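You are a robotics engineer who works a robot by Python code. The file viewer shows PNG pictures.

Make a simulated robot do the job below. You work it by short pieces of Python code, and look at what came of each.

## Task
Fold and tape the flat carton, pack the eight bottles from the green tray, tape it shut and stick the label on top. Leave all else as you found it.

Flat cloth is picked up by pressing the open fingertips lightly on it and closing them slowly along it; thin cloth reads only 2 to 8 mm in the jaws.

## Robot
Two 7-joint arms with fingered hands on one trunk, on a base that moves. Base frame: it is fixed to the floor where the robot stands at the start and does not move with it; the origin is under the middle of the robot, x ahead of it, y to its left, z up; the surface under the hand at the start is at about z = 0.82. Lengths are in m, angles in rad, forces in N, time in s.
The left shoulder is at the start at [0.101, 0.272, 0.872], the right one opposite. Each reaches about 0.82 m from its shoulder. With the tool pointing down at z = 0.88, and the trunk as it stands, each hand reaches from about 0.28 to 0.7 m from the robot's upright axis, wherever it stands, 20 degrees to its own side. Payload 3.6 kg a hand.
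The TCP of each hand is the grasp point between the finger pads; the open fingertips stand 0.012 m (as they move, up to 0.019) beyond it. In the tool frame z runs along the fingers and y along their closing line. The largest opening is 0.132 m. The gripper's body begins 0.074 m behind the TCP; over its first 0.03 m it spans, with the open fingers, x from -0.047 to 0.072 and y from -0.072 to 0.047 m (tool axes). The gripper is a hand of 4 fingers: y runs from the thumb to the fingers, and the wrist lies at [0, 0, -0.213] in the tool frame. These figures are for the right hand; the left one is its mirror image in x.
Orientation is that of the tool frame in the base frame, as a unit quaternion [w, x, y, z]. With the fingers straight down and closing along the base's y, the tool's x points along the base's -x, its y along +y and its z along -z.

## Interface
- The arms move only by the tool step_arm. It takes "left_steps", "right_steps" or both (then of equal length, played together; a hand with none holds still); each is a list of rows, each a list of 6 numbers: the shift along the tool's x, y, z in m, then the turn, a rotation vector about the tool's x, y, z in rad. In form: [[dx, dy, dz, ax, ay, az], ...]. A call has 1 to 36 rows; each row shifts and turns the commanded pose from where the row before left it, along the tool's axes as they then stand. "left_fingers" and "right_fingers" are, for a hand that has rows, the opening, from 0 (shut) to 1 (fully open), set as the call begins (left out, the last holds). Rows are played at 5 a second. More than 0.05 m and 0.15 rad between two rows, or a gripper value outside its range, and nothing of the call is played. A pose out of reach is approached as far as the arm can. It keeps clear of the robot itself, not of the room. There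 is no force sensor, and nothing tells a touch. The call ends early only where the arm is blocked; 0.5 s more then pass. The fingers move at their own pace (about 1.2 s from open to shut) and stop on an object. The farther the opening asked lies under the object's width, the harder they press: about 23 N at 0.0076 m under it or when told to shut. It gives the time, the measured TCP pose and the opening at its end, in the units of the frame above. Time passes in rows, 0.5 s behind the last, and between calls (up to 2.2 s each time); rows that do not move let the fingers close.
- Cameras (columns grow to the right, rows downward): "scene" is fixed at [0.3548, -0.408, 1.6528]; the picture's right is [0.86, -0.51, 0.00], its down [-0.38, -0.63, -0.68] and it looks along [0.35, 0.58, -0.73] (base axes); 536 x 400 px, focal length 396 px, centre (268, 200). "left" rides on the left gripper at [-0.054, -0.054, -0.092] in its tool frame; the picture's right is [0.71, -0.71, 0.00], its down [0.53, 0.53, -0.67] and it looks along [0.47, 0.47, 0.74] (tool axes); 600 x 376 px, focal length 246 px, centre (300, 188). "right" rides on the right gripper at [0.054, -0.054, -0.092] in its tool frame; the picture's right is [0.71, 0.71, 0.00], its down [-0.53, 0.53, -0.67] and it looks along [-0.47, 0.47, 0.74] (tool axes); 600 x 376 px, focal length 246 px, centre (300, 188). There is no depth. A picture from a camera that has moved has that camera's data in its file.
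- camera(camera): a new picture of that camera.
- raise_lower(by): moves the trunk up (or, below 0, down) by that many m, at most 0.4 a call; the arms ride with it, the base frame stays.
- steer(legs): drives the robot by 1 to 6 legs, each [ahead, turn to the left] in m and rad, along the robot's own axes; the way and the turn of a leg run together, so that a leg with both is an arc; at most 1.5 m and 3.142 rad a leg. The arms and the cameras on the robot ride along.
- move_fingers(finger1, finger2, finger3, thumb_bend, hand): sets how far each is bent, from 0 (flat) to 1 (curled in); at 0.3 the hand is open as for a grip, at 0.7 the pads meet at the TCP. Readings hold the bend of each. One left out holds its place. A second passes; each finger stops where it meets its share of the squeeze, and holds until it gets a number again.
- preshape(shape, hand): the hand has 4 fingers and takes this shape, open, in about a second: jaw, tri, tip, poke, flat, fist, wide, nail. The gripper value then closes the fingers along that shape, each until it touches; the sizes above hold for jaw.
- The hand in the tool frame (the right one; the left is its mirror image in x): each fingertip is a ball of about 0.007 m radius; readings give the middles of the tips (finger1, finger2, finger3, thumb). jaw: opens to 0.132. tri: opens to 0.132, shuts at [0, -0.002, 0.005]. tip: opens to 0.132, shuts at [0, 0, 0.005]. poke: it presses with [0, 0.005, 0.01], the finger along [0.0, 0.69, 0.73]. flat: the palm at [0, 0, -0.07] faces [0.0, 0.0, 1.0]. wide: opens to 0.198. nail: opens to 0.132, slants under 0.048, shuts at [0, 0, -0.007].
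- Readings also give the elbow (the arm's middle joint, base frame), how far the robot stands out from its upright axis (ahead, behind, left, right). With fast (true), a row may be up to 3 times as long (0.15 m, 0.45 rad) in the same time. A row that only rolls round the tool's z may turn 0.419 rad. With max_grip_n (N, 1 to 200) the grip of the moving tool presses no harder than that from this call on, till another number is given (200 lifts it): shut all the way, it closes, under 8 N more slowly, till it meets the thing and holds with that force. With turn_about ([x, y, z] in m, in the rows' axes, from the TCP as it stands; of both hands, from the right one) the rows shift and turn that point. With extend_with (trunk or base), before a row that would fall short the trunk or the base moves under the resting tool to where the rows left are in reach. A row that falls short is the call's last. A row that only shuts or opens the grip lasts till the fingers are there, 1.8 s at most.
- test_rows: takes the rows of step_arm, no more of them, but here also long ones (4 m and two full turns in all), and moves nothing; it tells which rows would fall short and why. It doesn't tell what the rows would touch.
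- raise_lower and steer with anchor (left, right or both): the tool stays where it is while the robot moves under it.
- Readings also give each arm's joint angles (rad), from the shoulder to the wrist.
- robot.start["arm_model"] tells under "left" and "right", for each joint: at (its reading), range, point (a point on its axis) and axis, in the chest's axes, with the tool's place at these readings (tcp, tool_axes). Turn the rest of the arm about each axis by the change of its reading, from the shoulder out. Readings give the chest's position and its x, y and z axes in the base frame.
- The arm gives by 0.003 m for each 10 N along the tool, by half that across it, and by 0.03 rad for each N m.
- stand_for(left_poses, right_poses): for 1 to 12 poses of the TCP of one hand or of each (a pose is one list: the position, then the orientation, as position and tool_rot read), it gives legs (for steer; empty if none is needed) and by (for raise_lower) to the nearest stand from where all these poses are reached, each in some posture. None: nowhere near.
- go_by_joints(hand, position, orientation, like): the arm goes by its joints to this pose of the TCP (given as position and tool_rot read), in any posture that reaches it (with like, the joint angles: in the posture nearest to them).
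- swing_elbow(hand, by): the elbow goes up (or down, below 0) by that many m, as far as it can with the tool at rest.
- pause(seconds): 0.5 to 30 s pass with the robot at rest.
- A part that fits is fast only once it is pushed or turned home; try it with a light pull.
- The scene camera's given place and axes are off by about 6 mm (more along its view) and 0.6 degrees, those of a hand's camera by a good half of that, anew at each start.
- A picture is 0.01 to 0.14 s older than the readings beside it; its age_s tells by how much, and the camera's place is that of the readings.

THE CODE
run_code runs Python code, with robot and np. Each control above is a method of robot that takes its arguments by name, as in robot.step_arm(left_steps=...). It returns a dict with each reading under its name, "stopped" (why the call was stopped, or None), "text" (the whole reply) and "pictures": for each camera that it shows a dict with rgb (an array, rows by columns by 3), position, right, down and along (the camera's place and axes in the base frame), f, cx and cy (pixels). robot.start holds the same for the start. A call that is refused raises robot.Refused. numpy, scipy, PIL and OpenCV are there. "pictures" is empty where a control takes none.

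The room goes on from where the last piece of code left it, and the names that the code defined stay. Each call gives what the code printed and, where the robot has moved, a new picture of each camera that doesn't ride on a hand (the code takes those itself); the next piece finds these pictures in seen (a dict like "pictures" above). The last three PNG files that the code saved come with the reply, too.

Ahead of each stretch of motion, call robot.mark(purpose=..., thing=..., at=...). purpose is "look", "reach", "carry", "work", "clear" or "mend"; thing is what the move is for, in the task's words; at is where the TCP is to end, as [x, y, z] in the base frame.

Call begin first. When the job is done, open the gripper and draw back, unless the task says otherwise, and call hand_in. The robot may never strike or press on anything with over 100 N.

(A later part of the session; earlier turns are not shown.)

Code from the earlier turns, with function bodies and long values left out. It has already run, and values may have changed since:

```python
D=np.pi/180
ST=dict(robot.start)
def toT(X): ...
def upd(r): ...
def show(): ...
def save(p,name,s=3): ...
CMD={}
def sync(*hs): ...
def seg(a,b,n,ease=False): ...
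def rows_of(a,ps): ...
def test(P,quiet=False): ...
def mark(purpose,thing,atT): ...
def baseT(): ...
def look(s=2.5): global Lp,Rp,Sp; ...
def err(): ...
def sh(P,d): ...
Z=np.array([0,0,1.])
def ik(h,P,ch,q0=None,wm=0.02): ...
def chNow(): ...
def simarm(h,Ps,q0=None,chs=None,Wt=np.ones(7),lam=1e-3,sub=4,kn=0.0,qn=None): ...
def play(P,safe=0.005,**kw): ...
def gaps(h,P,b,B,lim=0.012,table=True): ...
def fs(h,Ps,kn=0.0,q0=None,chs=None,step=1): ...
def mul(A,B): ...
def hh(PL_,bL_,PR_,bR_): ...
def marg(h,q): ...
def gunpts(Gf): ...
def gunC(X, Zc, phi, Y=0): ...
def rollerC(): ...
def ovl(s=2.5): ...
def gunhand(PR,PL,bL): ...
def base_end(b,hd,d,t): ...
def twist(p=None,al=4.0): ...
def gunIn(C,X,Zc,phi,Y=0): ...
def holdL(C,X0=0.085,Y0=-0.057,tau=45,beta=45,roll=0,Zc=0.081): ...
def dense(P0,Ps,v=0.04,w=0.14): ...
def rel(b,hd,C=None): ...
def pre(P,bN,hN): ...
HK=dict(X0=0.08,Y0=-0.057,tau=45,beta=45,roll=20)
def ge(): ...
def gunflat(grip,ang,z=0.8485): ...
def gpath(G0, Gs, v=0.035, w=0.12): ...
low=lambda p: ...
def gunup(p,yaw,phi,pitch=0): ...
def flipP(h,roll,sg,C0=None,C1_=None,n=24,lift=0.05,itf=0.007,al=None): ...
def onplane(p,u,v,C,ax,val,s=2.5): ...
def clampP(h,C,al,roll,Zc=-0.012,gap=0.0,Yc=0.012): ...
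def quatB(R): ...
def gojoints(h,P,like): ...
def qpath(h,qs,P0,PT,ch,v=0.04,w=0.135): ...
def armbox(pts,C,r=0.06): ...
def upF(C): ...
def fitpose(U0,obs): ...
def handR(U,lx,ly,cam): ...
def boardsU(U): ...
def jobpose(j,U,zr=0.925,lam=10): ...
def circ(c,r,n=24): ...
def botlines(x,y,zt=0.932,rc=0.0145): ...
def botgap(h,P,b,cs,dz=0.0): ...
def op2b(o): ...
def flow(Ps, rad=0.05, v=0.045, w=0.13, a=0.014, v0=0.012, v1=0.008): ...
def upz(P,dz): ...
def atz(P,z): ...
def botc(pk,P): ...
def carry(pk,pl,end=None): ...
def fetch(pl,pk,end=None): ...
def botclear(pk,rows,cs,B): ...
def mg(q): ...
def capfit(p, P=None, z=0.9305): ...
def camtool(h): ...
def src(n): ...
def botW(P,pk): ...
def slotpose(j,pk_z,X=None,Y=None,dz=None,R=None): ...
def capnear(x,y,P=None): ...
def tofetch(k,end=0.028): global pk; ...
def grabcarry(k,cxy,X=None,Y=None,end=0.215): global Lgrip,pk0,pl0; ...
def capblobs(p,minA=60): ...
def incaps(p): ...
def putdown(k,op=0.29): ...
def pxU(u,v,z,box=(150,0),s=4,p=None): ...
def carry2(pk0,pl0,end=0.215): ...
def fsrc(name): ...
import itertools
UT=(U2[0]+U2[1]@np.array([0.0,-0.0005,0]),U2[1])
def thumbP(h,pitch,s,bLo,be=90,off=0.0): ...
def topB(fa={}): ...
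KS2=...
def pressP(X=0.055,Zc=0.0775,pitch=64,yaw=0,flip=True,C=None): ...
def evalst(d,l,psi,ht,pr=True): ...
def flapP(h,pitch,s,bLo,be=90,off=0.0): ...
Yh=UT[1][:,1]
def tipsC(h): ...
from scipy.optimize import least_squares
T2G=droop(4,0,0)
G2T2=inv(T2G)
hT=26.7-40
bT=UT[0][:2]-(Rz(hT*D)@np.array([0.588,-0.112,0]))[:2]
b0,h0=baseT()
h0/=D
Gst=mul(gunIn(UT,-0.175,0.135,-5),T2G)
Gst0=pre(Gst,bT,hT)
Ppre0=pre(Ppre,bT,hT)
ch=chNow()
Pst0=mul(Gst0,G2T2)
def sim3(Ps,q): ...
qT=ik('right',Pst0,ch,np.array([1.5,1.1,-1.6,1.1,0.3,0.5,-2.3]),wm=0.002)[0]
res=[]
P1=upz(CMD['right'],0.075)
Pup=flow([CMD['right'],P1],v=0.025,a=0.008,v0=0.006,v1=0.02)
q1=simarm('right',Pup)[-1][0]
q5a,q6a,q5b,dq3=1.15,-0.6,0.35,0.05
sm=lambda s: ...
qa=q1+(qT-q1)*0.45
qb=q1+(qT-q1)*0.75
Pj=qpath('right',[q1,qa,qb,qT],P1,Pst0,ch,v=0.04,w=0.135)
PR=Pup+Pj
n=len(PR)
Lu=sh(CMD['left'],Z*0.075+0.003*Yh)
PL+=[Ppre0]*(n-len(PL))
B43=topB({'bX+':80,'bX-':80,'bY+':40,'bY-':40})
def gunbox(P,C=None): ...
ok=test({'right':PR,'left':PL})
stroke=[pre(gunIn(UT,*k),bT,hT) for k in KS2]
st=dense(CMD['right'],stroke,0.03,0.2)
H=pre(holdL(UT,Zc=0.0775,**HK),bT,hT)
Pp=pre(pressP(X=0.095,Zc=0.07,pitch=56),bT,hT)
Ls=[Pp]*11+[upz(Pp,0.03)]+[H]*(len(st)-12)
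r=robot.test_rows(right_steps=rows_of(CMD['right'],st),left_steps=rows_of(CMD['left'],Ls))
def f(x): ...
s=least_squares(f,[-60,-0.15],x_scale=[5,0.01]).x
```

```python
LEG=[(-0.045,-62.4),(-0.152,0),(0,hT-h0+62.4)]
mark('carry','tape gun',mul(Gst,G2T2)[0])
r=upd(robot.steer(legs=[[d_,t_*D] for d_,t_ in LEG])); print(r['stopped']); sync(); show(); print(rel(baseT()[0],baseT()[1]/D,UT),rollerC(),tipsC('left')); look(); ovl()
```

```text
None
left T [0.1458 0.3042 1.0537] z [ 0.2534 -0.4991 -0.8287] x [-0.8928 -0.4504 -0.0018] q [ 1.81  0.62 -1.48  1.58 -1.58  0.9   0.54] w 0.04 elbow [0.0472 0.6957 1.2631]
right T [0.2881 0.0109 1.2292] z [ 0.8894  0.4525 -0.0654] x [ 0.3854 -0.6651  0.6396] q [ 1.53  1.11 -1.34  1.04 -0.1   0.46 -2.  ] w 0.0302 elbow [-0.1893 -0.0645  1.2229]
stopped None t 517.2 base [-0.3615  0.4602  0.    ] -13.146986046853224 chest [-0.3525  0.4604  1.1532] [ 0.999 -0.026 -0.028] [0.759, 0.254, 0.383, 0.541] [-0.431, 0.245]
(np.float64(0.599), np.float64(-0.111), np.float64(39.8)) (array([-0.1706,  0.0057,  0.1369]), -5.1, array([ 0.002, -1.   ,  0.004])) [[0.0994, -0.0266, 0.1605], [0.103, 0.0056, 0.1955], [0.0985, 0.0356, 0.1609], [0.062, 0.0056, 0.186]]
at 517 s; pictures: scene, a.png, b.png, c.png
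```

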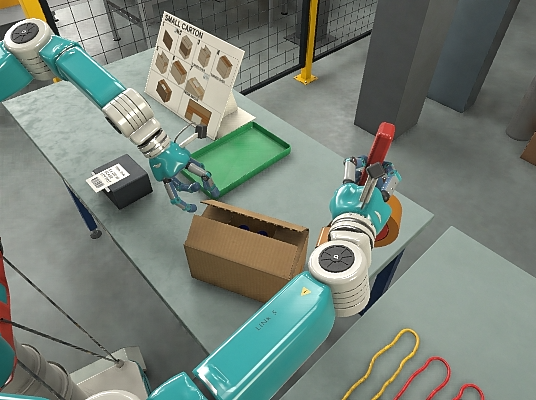

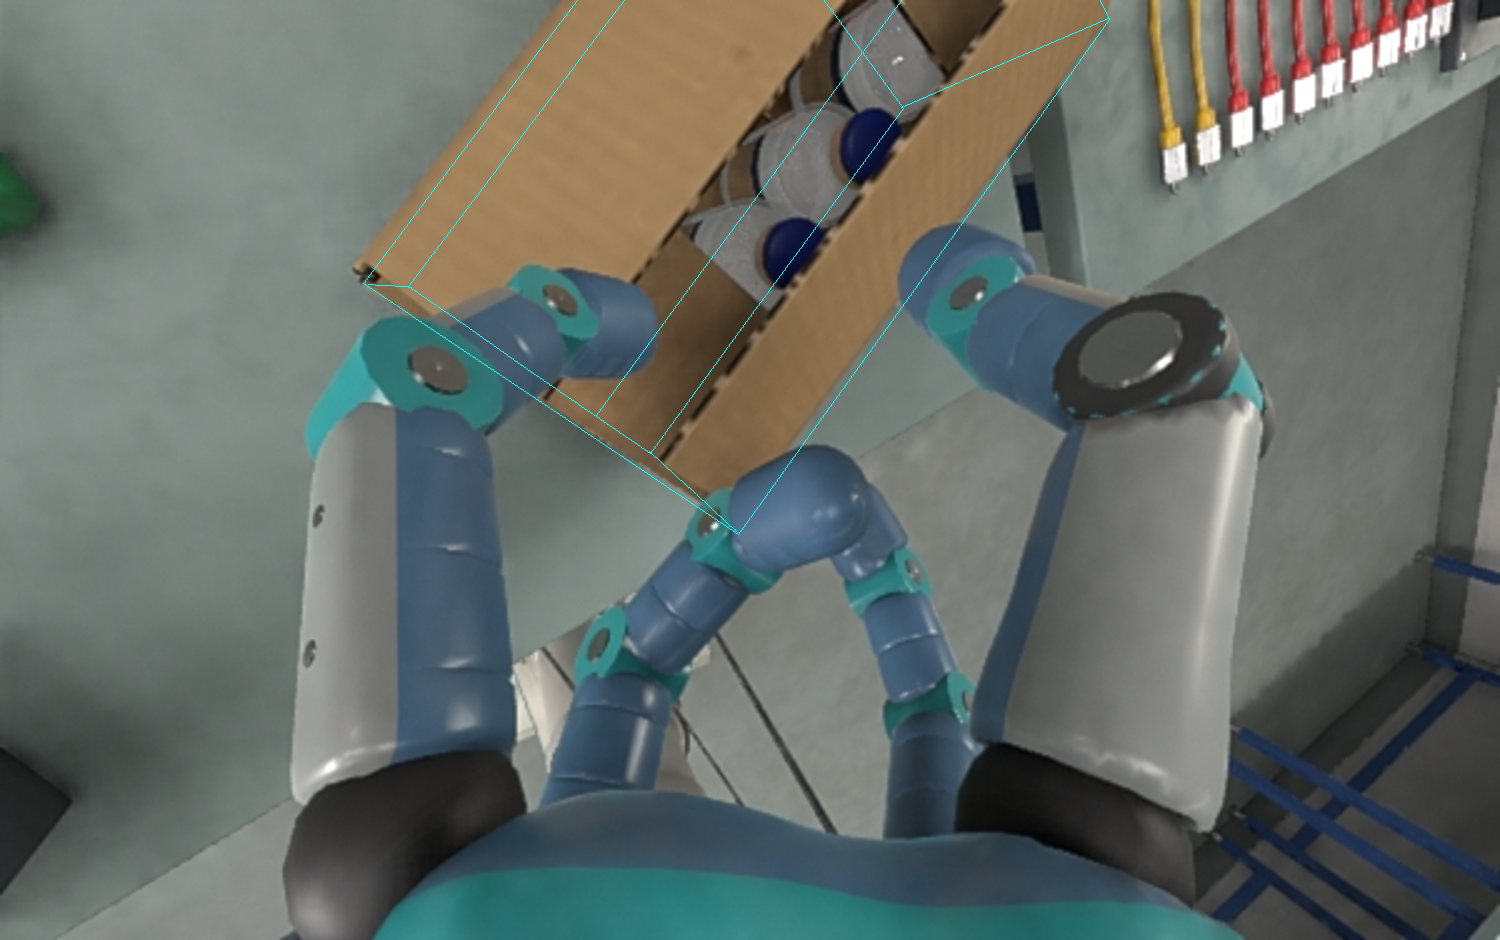

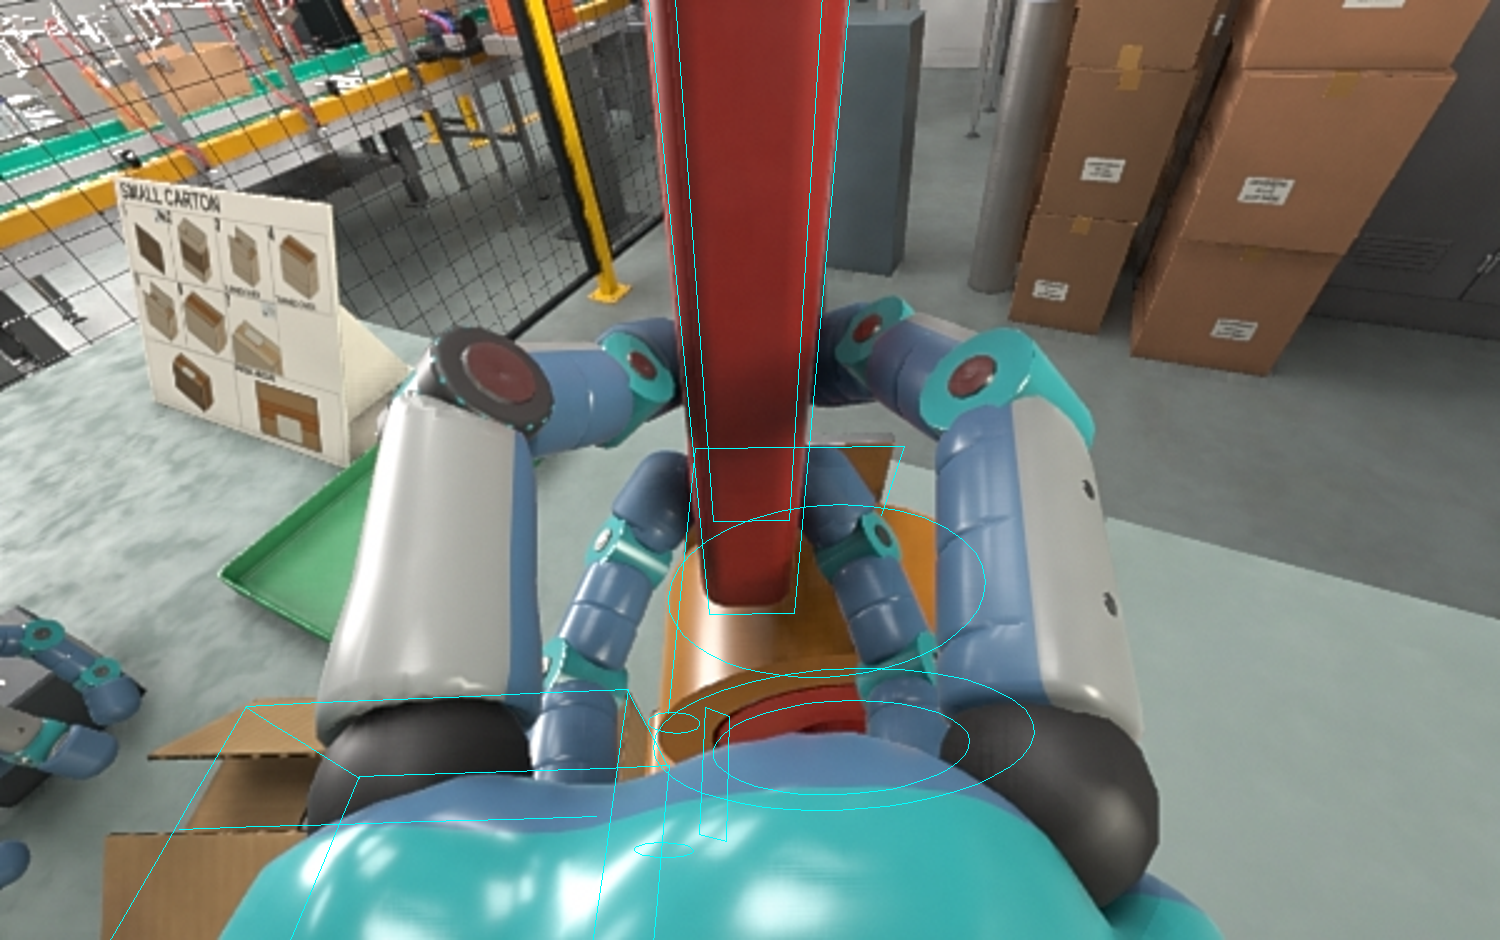

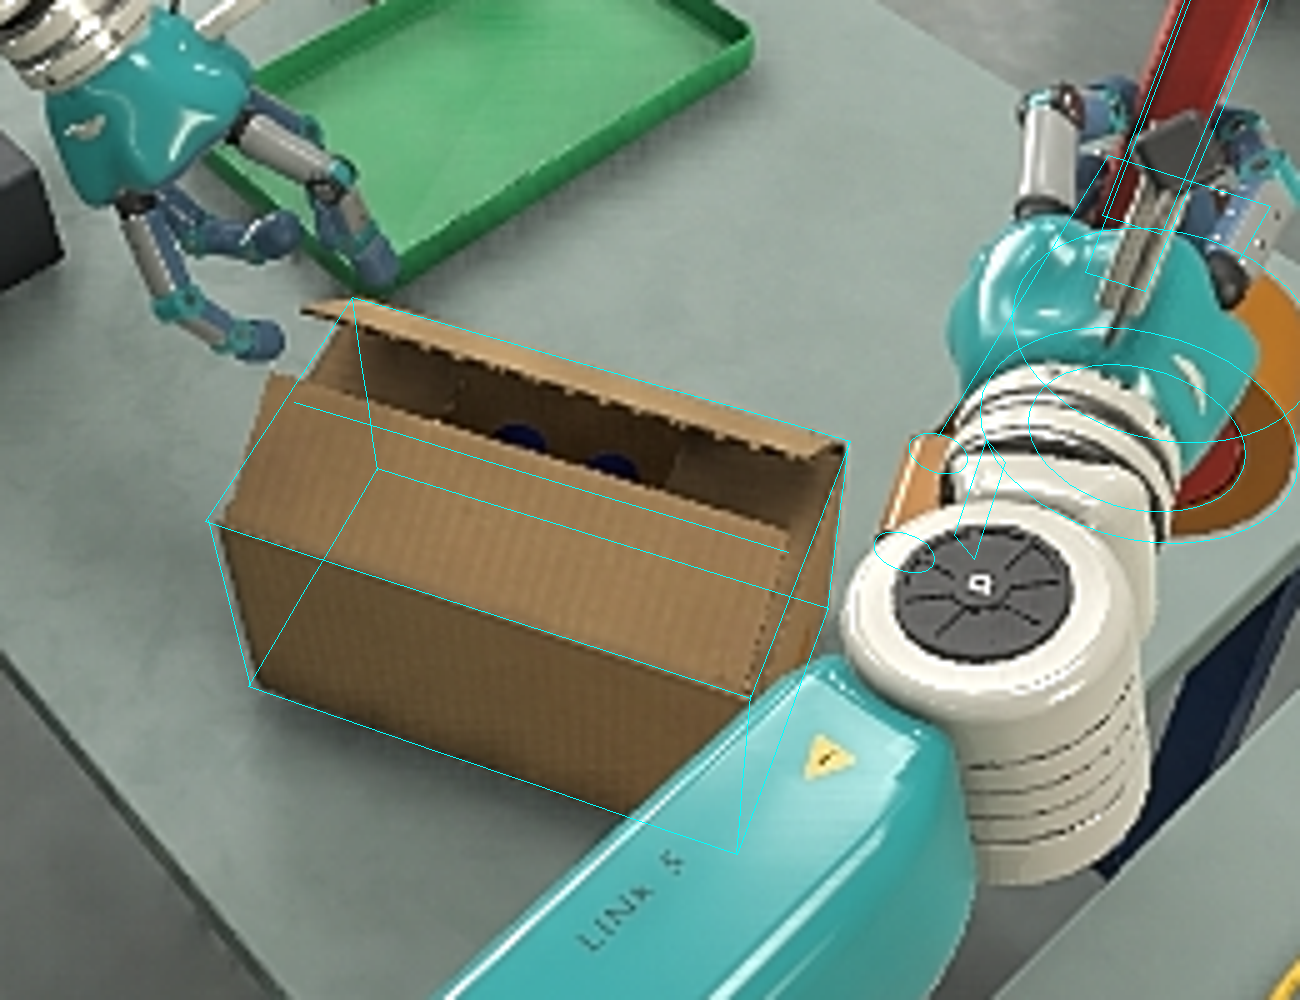

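```python
UT=(UT[0]-0.002*Yh,UT[1]); CU=UT; cU,RU=UT
stroke=[gunIn(UT,*k) for k in KS2]; st=dense(CMD['right'],stroke,0.03,0.2)
H=holdL(UT,Zc=0.0775,**HK); Pp=pressP(X=0.092,Zc=0.068,pitch=56)
Ls=[Pp]*14+[upz(Pp,0.03)]+[H]*(len(st)-15)
r=robot.test_rows(right_steps=rows_of(CMD['right'],st[:36]),left_steps=rows_of(CMD['left'],Ls[:36])); print(len(st),r['text'][:100]); assert 'fall short' not in r['text']
PL=flow([CMD['left'],pressP(X=0.092,Zc=0.125,pitch=56),Pp],rad=0.01,v=0.012,a=0.004,v0=0.008,v1=0.003); n=len(PL)
PRf=flow([CMD['right'],gunC(-0.16,0.05,-5),gunC(-0.149,0.010,-5)],rad=0.02,v=0.003); PR=[PRf[int(round(s*(len(PRf)-1)))] for s in (0.5*np.linspace(0,1,n+1)+0.25*(1-np.cos(np.pi*np.linspace(0,1,n+1))))[1:]]
mark('work','long top flaps of the carton',Pp[0])
play({'left':PL,'right':PR}); ge(); look(); ovl(); twist()
```

```text
36 every row is in reach
left fingertips at the last pose, as now bent (base frame): [[0.569, 0.186, 0.
  left elbow z 1.208..1.255 end [0.06 0.68 1.21] q [ 1.67  0.54 -1.56  1.53 -1.74  0.78  0.58] min|q6| 0.78 margin 0.94 (j2) err 0.000 {}
  right elbow z 1.134..1.215 end [-0.19 -0.07  1.13] q [ 1.18  1.02 -1.08  1.15 -0.15  0.34 -2.23] min|q6| 0.34 margin 0.78 (j7) err 0.000 {}
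roller [-0.1507 -0.0003  0.011 ] -5.0 cmd [-0.149  0.     0.01 ] defl mm [-1.7 -0.3  1. ] rot [-0.005 -0.     0.002] bend [0.62, 0.62, 0.62, 0.61] q [ 1.19  1.02 -1.1   1.14 -0.11  0.35 -2.26]
left tips [[0.0924, -0.0253, 0.0758], [0.0963, 0.0005, 0.1102], [0.0931, 0.0264, 0.0774], [0.0551, 0.0004, 0.1012]] defl [0.2 0.7 7.6] rot [-0.006  0.011  0.005] [0.58, 0.92, 0.59, 0.47]
twist 0.60 off -0.0014 [-1.1 -0.7  0.6  1.   0.9 -0.3 -0.3] [73, 70, 67, 64, 60, 39, 34]
at 520 s; pictures: scene, a.png, b.png, c.png
```

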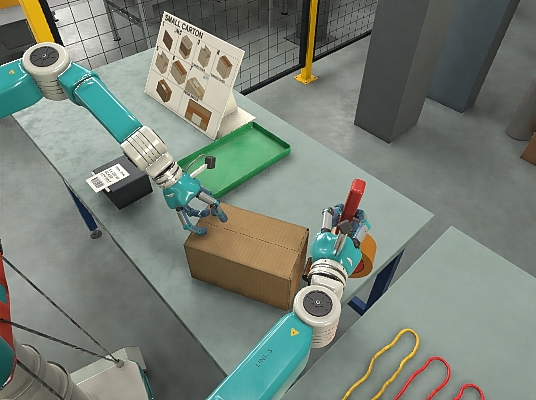

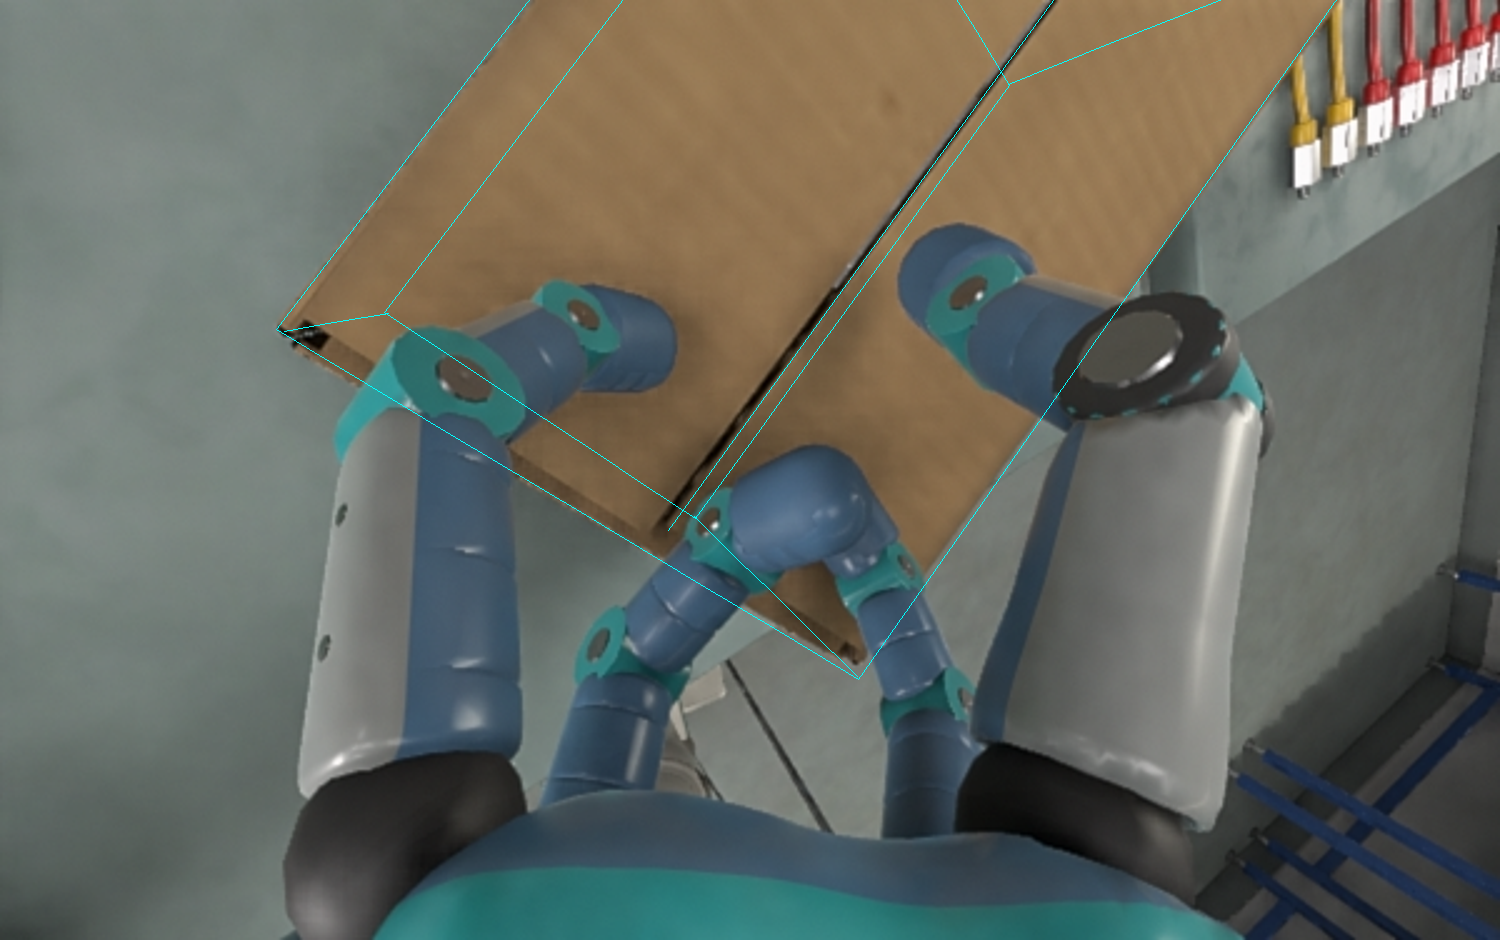

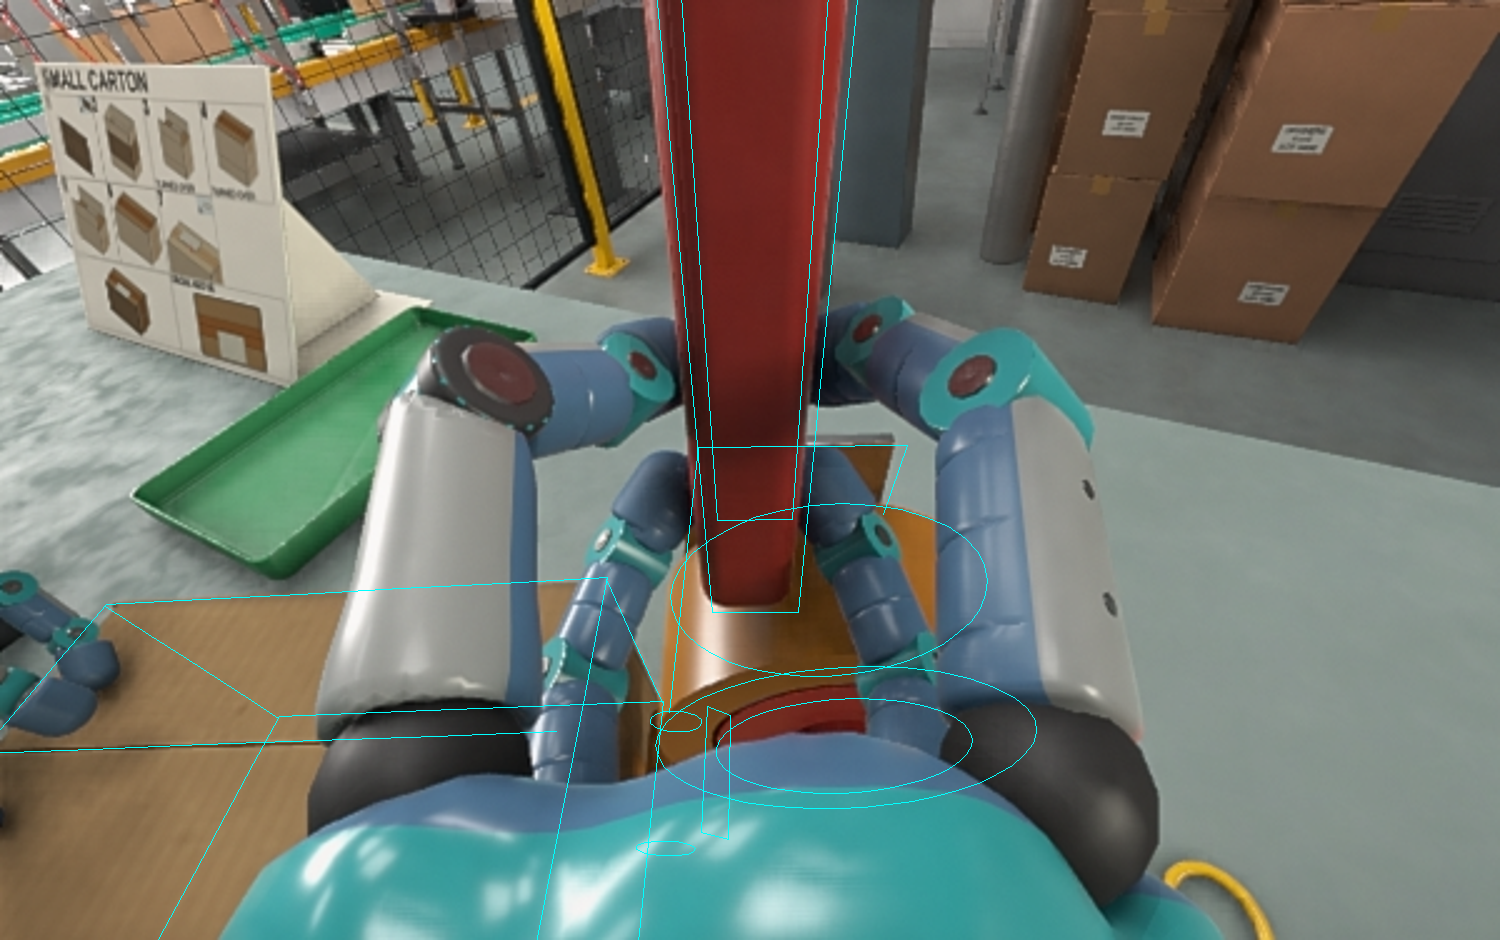

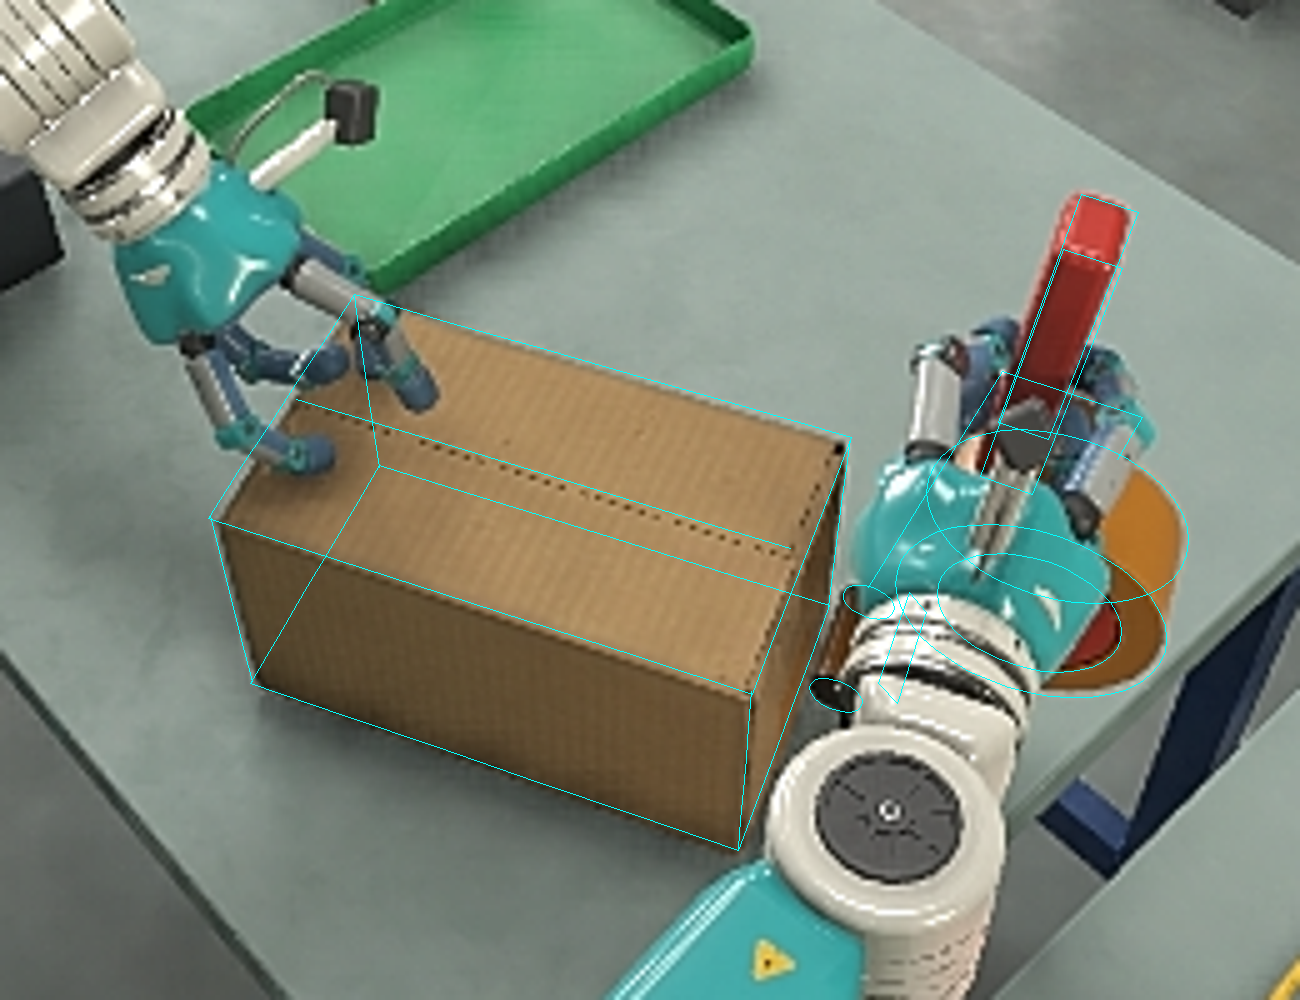

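```python
for n in ['gunC','interpK','ge','twist','ovl','look','play','holdL','pressP','gunhand','flow','mark','rollerC','test','path','rows_of','sync']:
    try:
        print(fsrc(n))
    except Exception as e:
        print(n,'ERR',e)
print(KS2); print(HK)
```

```text
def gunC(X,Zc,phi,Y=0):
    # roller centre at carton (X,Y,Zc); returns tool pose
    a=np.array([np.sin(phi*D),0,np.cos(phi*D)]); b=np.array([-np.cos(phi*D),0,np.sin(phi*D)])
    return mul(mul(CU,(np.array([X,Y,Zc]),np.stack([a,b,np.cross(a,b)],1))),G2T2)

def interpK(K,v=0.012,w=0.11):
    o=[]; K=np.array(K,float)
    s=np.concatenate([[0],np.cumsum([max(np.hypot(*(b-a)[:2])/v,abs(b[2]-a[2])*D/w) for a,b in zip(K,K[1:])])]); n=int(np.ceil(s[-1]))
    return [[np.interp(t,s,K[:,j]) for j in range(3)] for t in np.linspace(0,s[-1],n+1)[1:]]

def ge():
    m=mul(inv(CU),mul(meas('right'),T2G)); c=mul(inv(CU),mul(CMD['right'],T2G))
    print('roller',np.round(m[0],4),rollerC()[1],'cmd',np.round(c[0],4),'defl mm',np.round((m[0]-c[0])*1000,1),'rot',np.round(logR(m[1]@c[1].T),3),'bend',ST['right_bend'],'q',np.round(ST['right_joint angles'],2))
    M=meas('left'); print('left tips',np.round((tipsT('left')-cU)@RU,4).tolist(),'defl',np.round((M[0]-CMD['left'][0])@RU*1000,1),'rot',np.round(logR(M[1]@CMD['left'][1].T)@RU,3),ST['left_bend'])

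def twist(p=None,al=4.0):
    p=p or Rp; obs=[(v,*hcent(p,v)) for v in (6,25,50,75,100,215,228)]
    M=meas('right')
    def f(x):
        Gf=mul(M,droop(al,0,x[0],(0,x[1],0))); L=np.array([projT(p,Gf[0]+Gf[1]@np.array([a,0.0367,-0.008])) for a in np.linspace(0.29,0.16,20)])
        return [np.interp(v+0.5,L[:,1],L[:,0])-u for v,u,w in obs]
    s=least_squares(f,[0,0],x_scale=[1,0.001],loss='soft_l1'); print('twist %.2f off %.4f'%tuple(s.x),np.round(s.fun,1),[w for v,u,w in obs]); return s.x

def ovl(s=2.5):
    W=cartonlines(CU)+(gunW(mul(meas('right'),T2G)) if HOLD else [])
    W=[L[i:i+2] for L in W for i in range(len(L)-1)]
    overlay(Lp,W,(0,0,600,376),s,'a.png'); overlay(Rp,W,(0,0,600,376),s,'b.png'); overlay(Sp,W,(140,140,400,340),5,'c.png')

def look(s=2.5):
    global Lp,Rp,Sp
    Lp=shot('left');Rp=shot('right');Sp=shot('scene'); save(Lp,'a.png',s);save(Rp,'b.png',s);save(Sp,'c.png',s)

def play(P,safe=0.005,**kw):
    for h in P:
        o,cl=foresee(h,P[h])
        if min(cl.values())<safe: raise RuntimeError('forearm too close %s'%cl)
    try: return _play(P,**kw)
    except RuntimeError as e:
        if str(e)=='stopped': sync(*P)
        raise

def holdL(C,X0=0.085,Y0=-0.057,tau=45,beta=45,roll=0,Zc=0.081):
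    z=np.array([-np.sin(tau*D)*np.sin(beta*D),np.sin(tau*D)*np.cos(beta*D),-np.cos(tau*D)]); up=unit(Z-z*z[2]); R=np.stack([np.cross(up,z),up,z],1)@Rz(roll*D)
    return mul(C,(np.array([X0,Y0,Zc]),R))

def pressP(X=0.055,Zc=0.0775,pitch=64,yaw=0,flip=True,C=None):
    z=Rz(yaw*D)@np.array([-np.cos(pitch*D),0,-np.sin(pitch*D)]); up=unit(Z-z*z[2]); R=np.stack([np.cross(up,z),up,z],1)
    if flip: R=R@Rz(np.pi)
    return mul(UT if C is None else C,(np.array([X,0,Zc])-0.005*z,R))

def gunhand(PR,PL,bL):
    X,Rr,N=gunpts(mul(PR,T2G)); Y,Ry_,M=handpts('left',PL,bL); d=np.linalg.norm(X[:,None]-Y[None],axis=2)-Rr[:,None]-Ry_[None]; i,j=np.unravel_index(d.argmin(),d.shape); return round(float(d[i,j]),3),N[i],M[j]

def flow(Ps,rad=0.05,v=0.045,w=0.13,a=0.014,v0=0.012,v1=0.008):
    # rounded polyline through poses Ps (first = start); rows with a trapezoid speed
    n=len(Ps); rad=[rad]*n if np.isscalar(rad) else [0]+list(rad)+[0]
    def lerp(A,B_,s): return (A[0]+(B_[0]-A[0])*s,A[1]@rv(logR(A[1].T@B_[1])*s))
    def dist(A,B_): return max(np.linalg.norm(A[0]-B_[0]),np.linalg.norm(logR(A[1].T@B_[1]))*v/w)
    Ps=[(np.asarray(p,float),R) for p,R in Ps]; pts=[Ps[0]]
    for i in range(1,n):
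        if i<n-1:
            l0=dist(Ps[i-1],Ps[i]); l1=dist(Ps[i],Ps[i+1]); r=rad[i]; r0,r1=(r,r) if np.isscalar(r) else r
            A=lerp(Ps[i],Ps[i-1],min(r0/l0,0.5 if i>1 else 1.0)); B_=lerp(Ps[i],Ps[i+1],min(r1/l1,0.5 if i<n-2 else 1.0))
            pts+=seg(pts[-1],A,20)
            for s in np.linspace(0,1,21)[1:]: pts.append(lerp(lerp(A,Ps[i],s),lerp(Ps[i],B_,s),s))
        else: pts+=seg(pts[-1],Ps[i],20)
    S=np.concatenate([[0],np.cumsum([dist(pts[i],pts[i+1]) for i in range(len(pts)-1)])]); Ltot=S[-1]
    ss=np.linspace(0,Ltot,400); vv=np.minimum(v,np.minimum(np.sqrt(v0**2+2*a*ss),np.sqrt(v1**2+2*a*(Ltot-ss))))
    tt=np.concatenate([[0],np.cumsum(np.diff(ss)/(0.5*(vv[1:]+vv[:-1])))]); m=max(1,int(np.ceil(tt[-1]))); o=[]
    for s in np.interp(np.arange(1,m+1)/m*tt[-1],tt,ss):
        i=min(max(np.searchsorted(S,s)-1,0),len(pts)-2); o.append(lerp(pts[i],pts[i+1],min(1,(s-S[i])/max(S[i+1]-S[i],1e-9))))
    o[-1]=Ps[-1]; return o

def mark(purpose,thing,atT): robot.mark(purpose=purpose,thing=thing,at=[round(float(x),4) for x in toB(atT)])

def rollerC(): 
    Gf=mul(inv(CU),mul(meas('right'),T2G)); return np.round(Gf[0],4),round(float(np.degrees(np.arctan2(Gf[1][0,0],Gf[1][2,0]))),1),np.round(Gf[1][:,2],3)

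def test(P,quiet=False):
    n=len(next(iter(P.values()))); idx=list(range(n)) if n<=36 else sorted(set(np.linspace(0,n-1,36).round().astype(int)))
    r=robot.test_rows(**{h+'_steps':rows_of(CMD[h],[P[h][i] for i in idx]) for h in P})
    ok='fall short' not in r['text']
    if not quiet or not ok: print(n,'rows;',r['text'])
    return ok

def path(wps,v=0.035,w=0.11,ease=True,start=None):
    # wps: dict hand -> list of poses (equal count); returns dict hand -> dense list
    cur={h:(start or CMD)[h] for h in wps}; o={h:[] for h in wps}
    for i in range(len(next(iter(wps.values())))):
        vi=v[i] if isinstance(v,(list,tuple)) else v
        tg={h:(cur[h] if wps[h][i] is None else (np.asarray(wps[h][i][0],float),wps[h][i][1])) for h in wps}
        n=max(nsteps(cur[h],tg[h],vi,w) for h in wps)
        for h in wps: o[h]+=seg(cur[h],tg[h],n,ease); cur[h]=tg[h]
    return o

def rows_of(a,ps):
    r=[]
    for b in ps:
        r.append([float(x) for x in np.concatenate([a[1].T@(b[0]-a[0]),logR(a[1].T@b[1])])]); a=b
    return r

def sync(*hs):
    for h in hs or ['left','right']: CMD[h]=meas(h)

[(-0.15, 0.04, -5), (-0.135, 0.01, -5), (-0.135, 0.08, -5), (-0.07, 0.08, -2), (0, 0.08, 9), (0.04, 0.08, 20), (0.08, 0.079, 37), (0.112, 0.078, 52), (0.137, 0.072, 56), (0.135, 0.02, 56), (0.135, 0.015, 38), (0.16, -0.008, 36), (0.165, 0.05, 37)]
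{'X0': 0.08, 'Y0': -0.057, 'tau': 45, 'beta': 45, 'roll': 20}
at 520 s; pictures: none, as the robot has not moved
```

```python
ge(); look(); ovl()
```

```text
roller [-0.1507 -0.0003  0.011 ] -5.0 cmd [-0.149  0.     0.01 ] defl mm [-1.7 -0.3  1. ] rot [-0.005 -0.     0.002] bend [0.62, 0.62, 0.62, 0.61] q [ 1.19  1.02 -1.1   1.14 -0.11  0.35 -2.26]
left tips [[0.0924, -0.0253, 0.0758], [0.0963, 0.0005, 0.1102], [0.0931, 0.0264, 0.0774], [0.0551, 0.0004, 0.1012]] defl [0.2 0.7 7.6] rot [-0.006  0.011  0.005] [0.58, 0.92, 0.59, 0.47]
at 520 s; pictures: a.png, b.png, c.png
```

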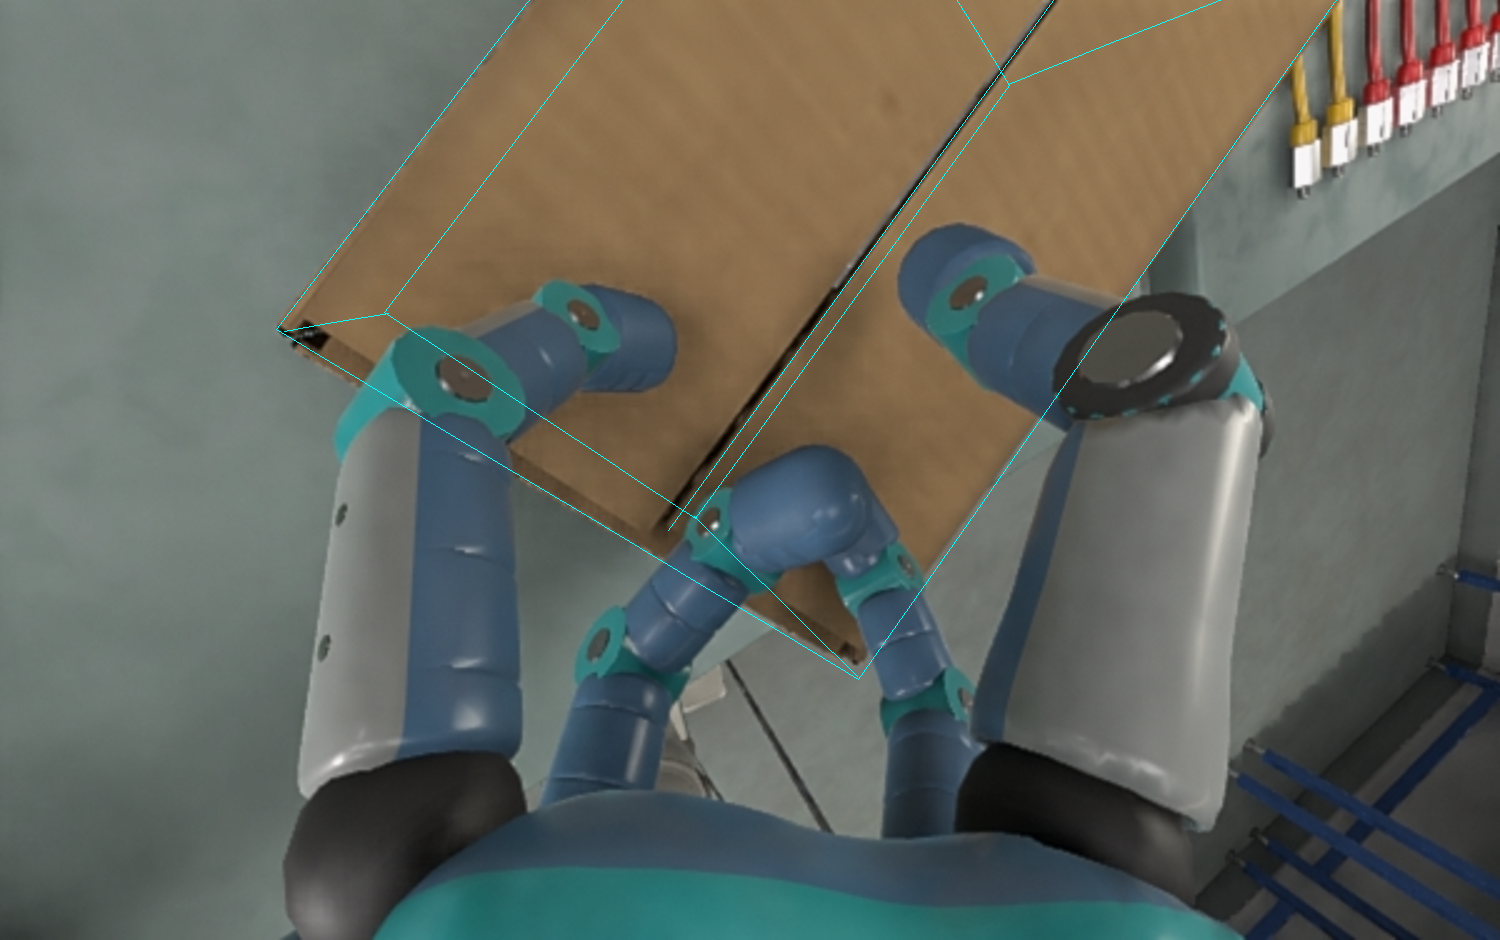

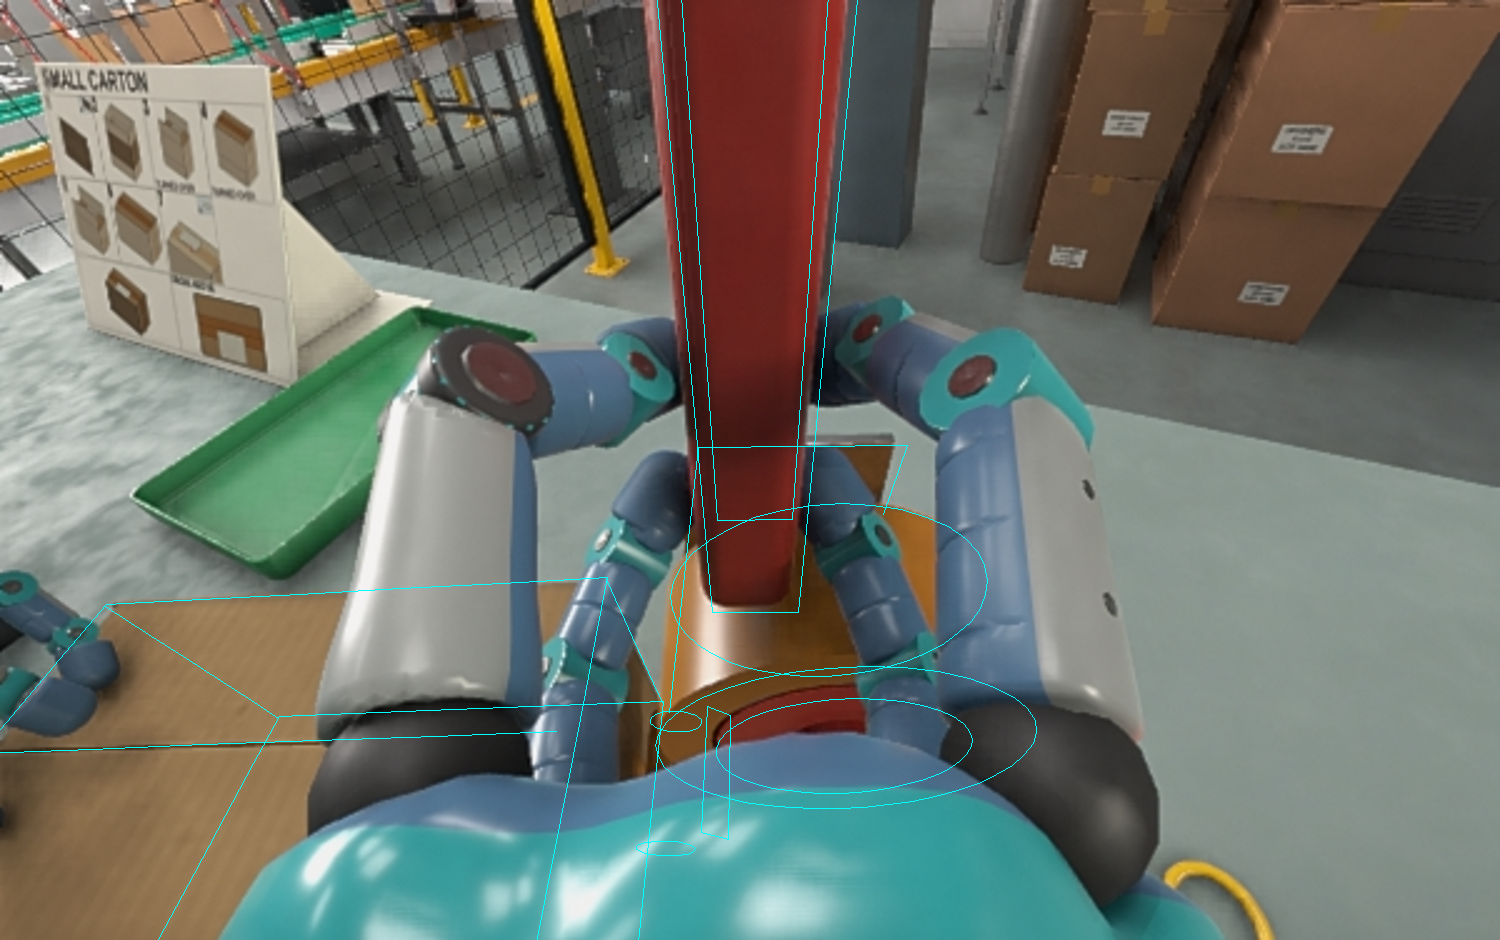

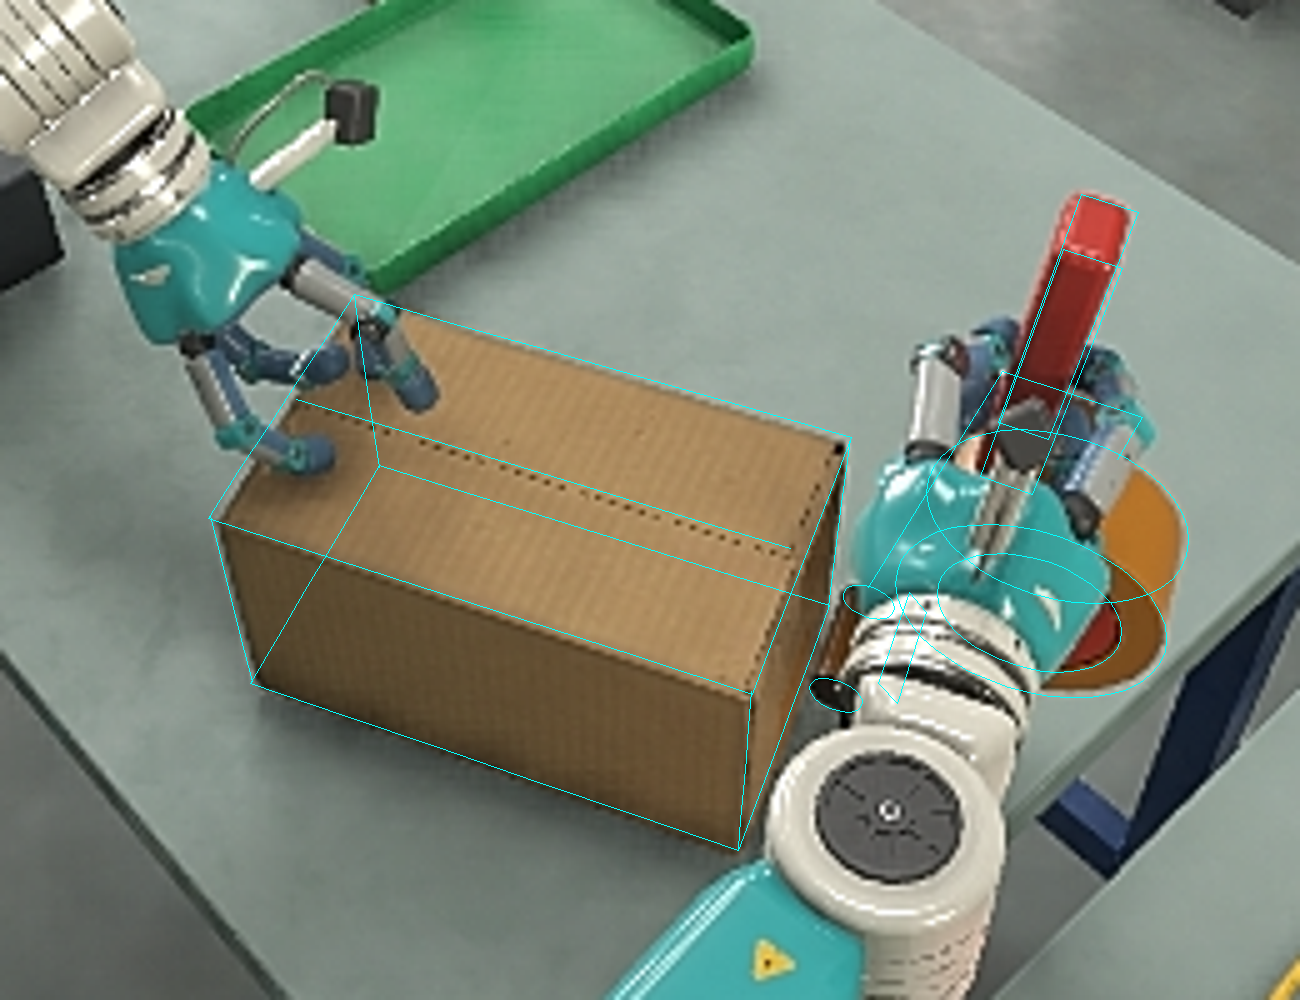

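```python
mark('work','tape',gunC(-0.135,0.05,-5)[0])
K=[(-0.142,0.010,-5),(-0.135,0.010,-5),(-0.128,0.010,-5),(-0.124,0.010,-5),(-0.124,0.012,-5),(-0.124,0.02,-5),(-0.124,0.03,-5),(-0.124,0.04,-5),(-0.124,0.05,-5)]
play({'right':[gunC(*k) for k in K]}); ge(); look(); ovl(); twist()
```

```text
right elbow z 1.135..1.165 end [-0.2  -0.08  1.16] q [ 1.27  1.08 -1.16  1.28 -0.18  0.24 -2.1 ] min|q6| 0.24 margin 0.75 (j7) err 0.000 {}
roller [-0.1334 -0.0004  0.0494] -3.3 cmd [-0.124  0.     0.05 ] defl mm [-9.4 -0.4 -0.6] rot [-0.004  0.029 -0.004] bend [0.63, 0.62, 0.62, 0.61] q [ 1.28  1.09 -1.17  1.29 -0.13  0.24 -2.17]
left tips [[0.0923, -0.0251, 0.0755], [0.0962, 0.0007, 0.11], [0.0931, 0.0266, 0.0771], [0.0551, 0.0006, 0.1009]] defl [0.1 0.8 7.3] rot [-0.006  0.01   0.004] [0.58, 0.92, 0.59, 0.47]
twist -0.88 off -0.0007 [-1.1 -0.5  0.8  0.6  0.9 -0.5 -0.1] [73, 71, 68, 64, 59, 37, 35]
at 523 s; pictures: scene, a.png, b.png, c.png
```

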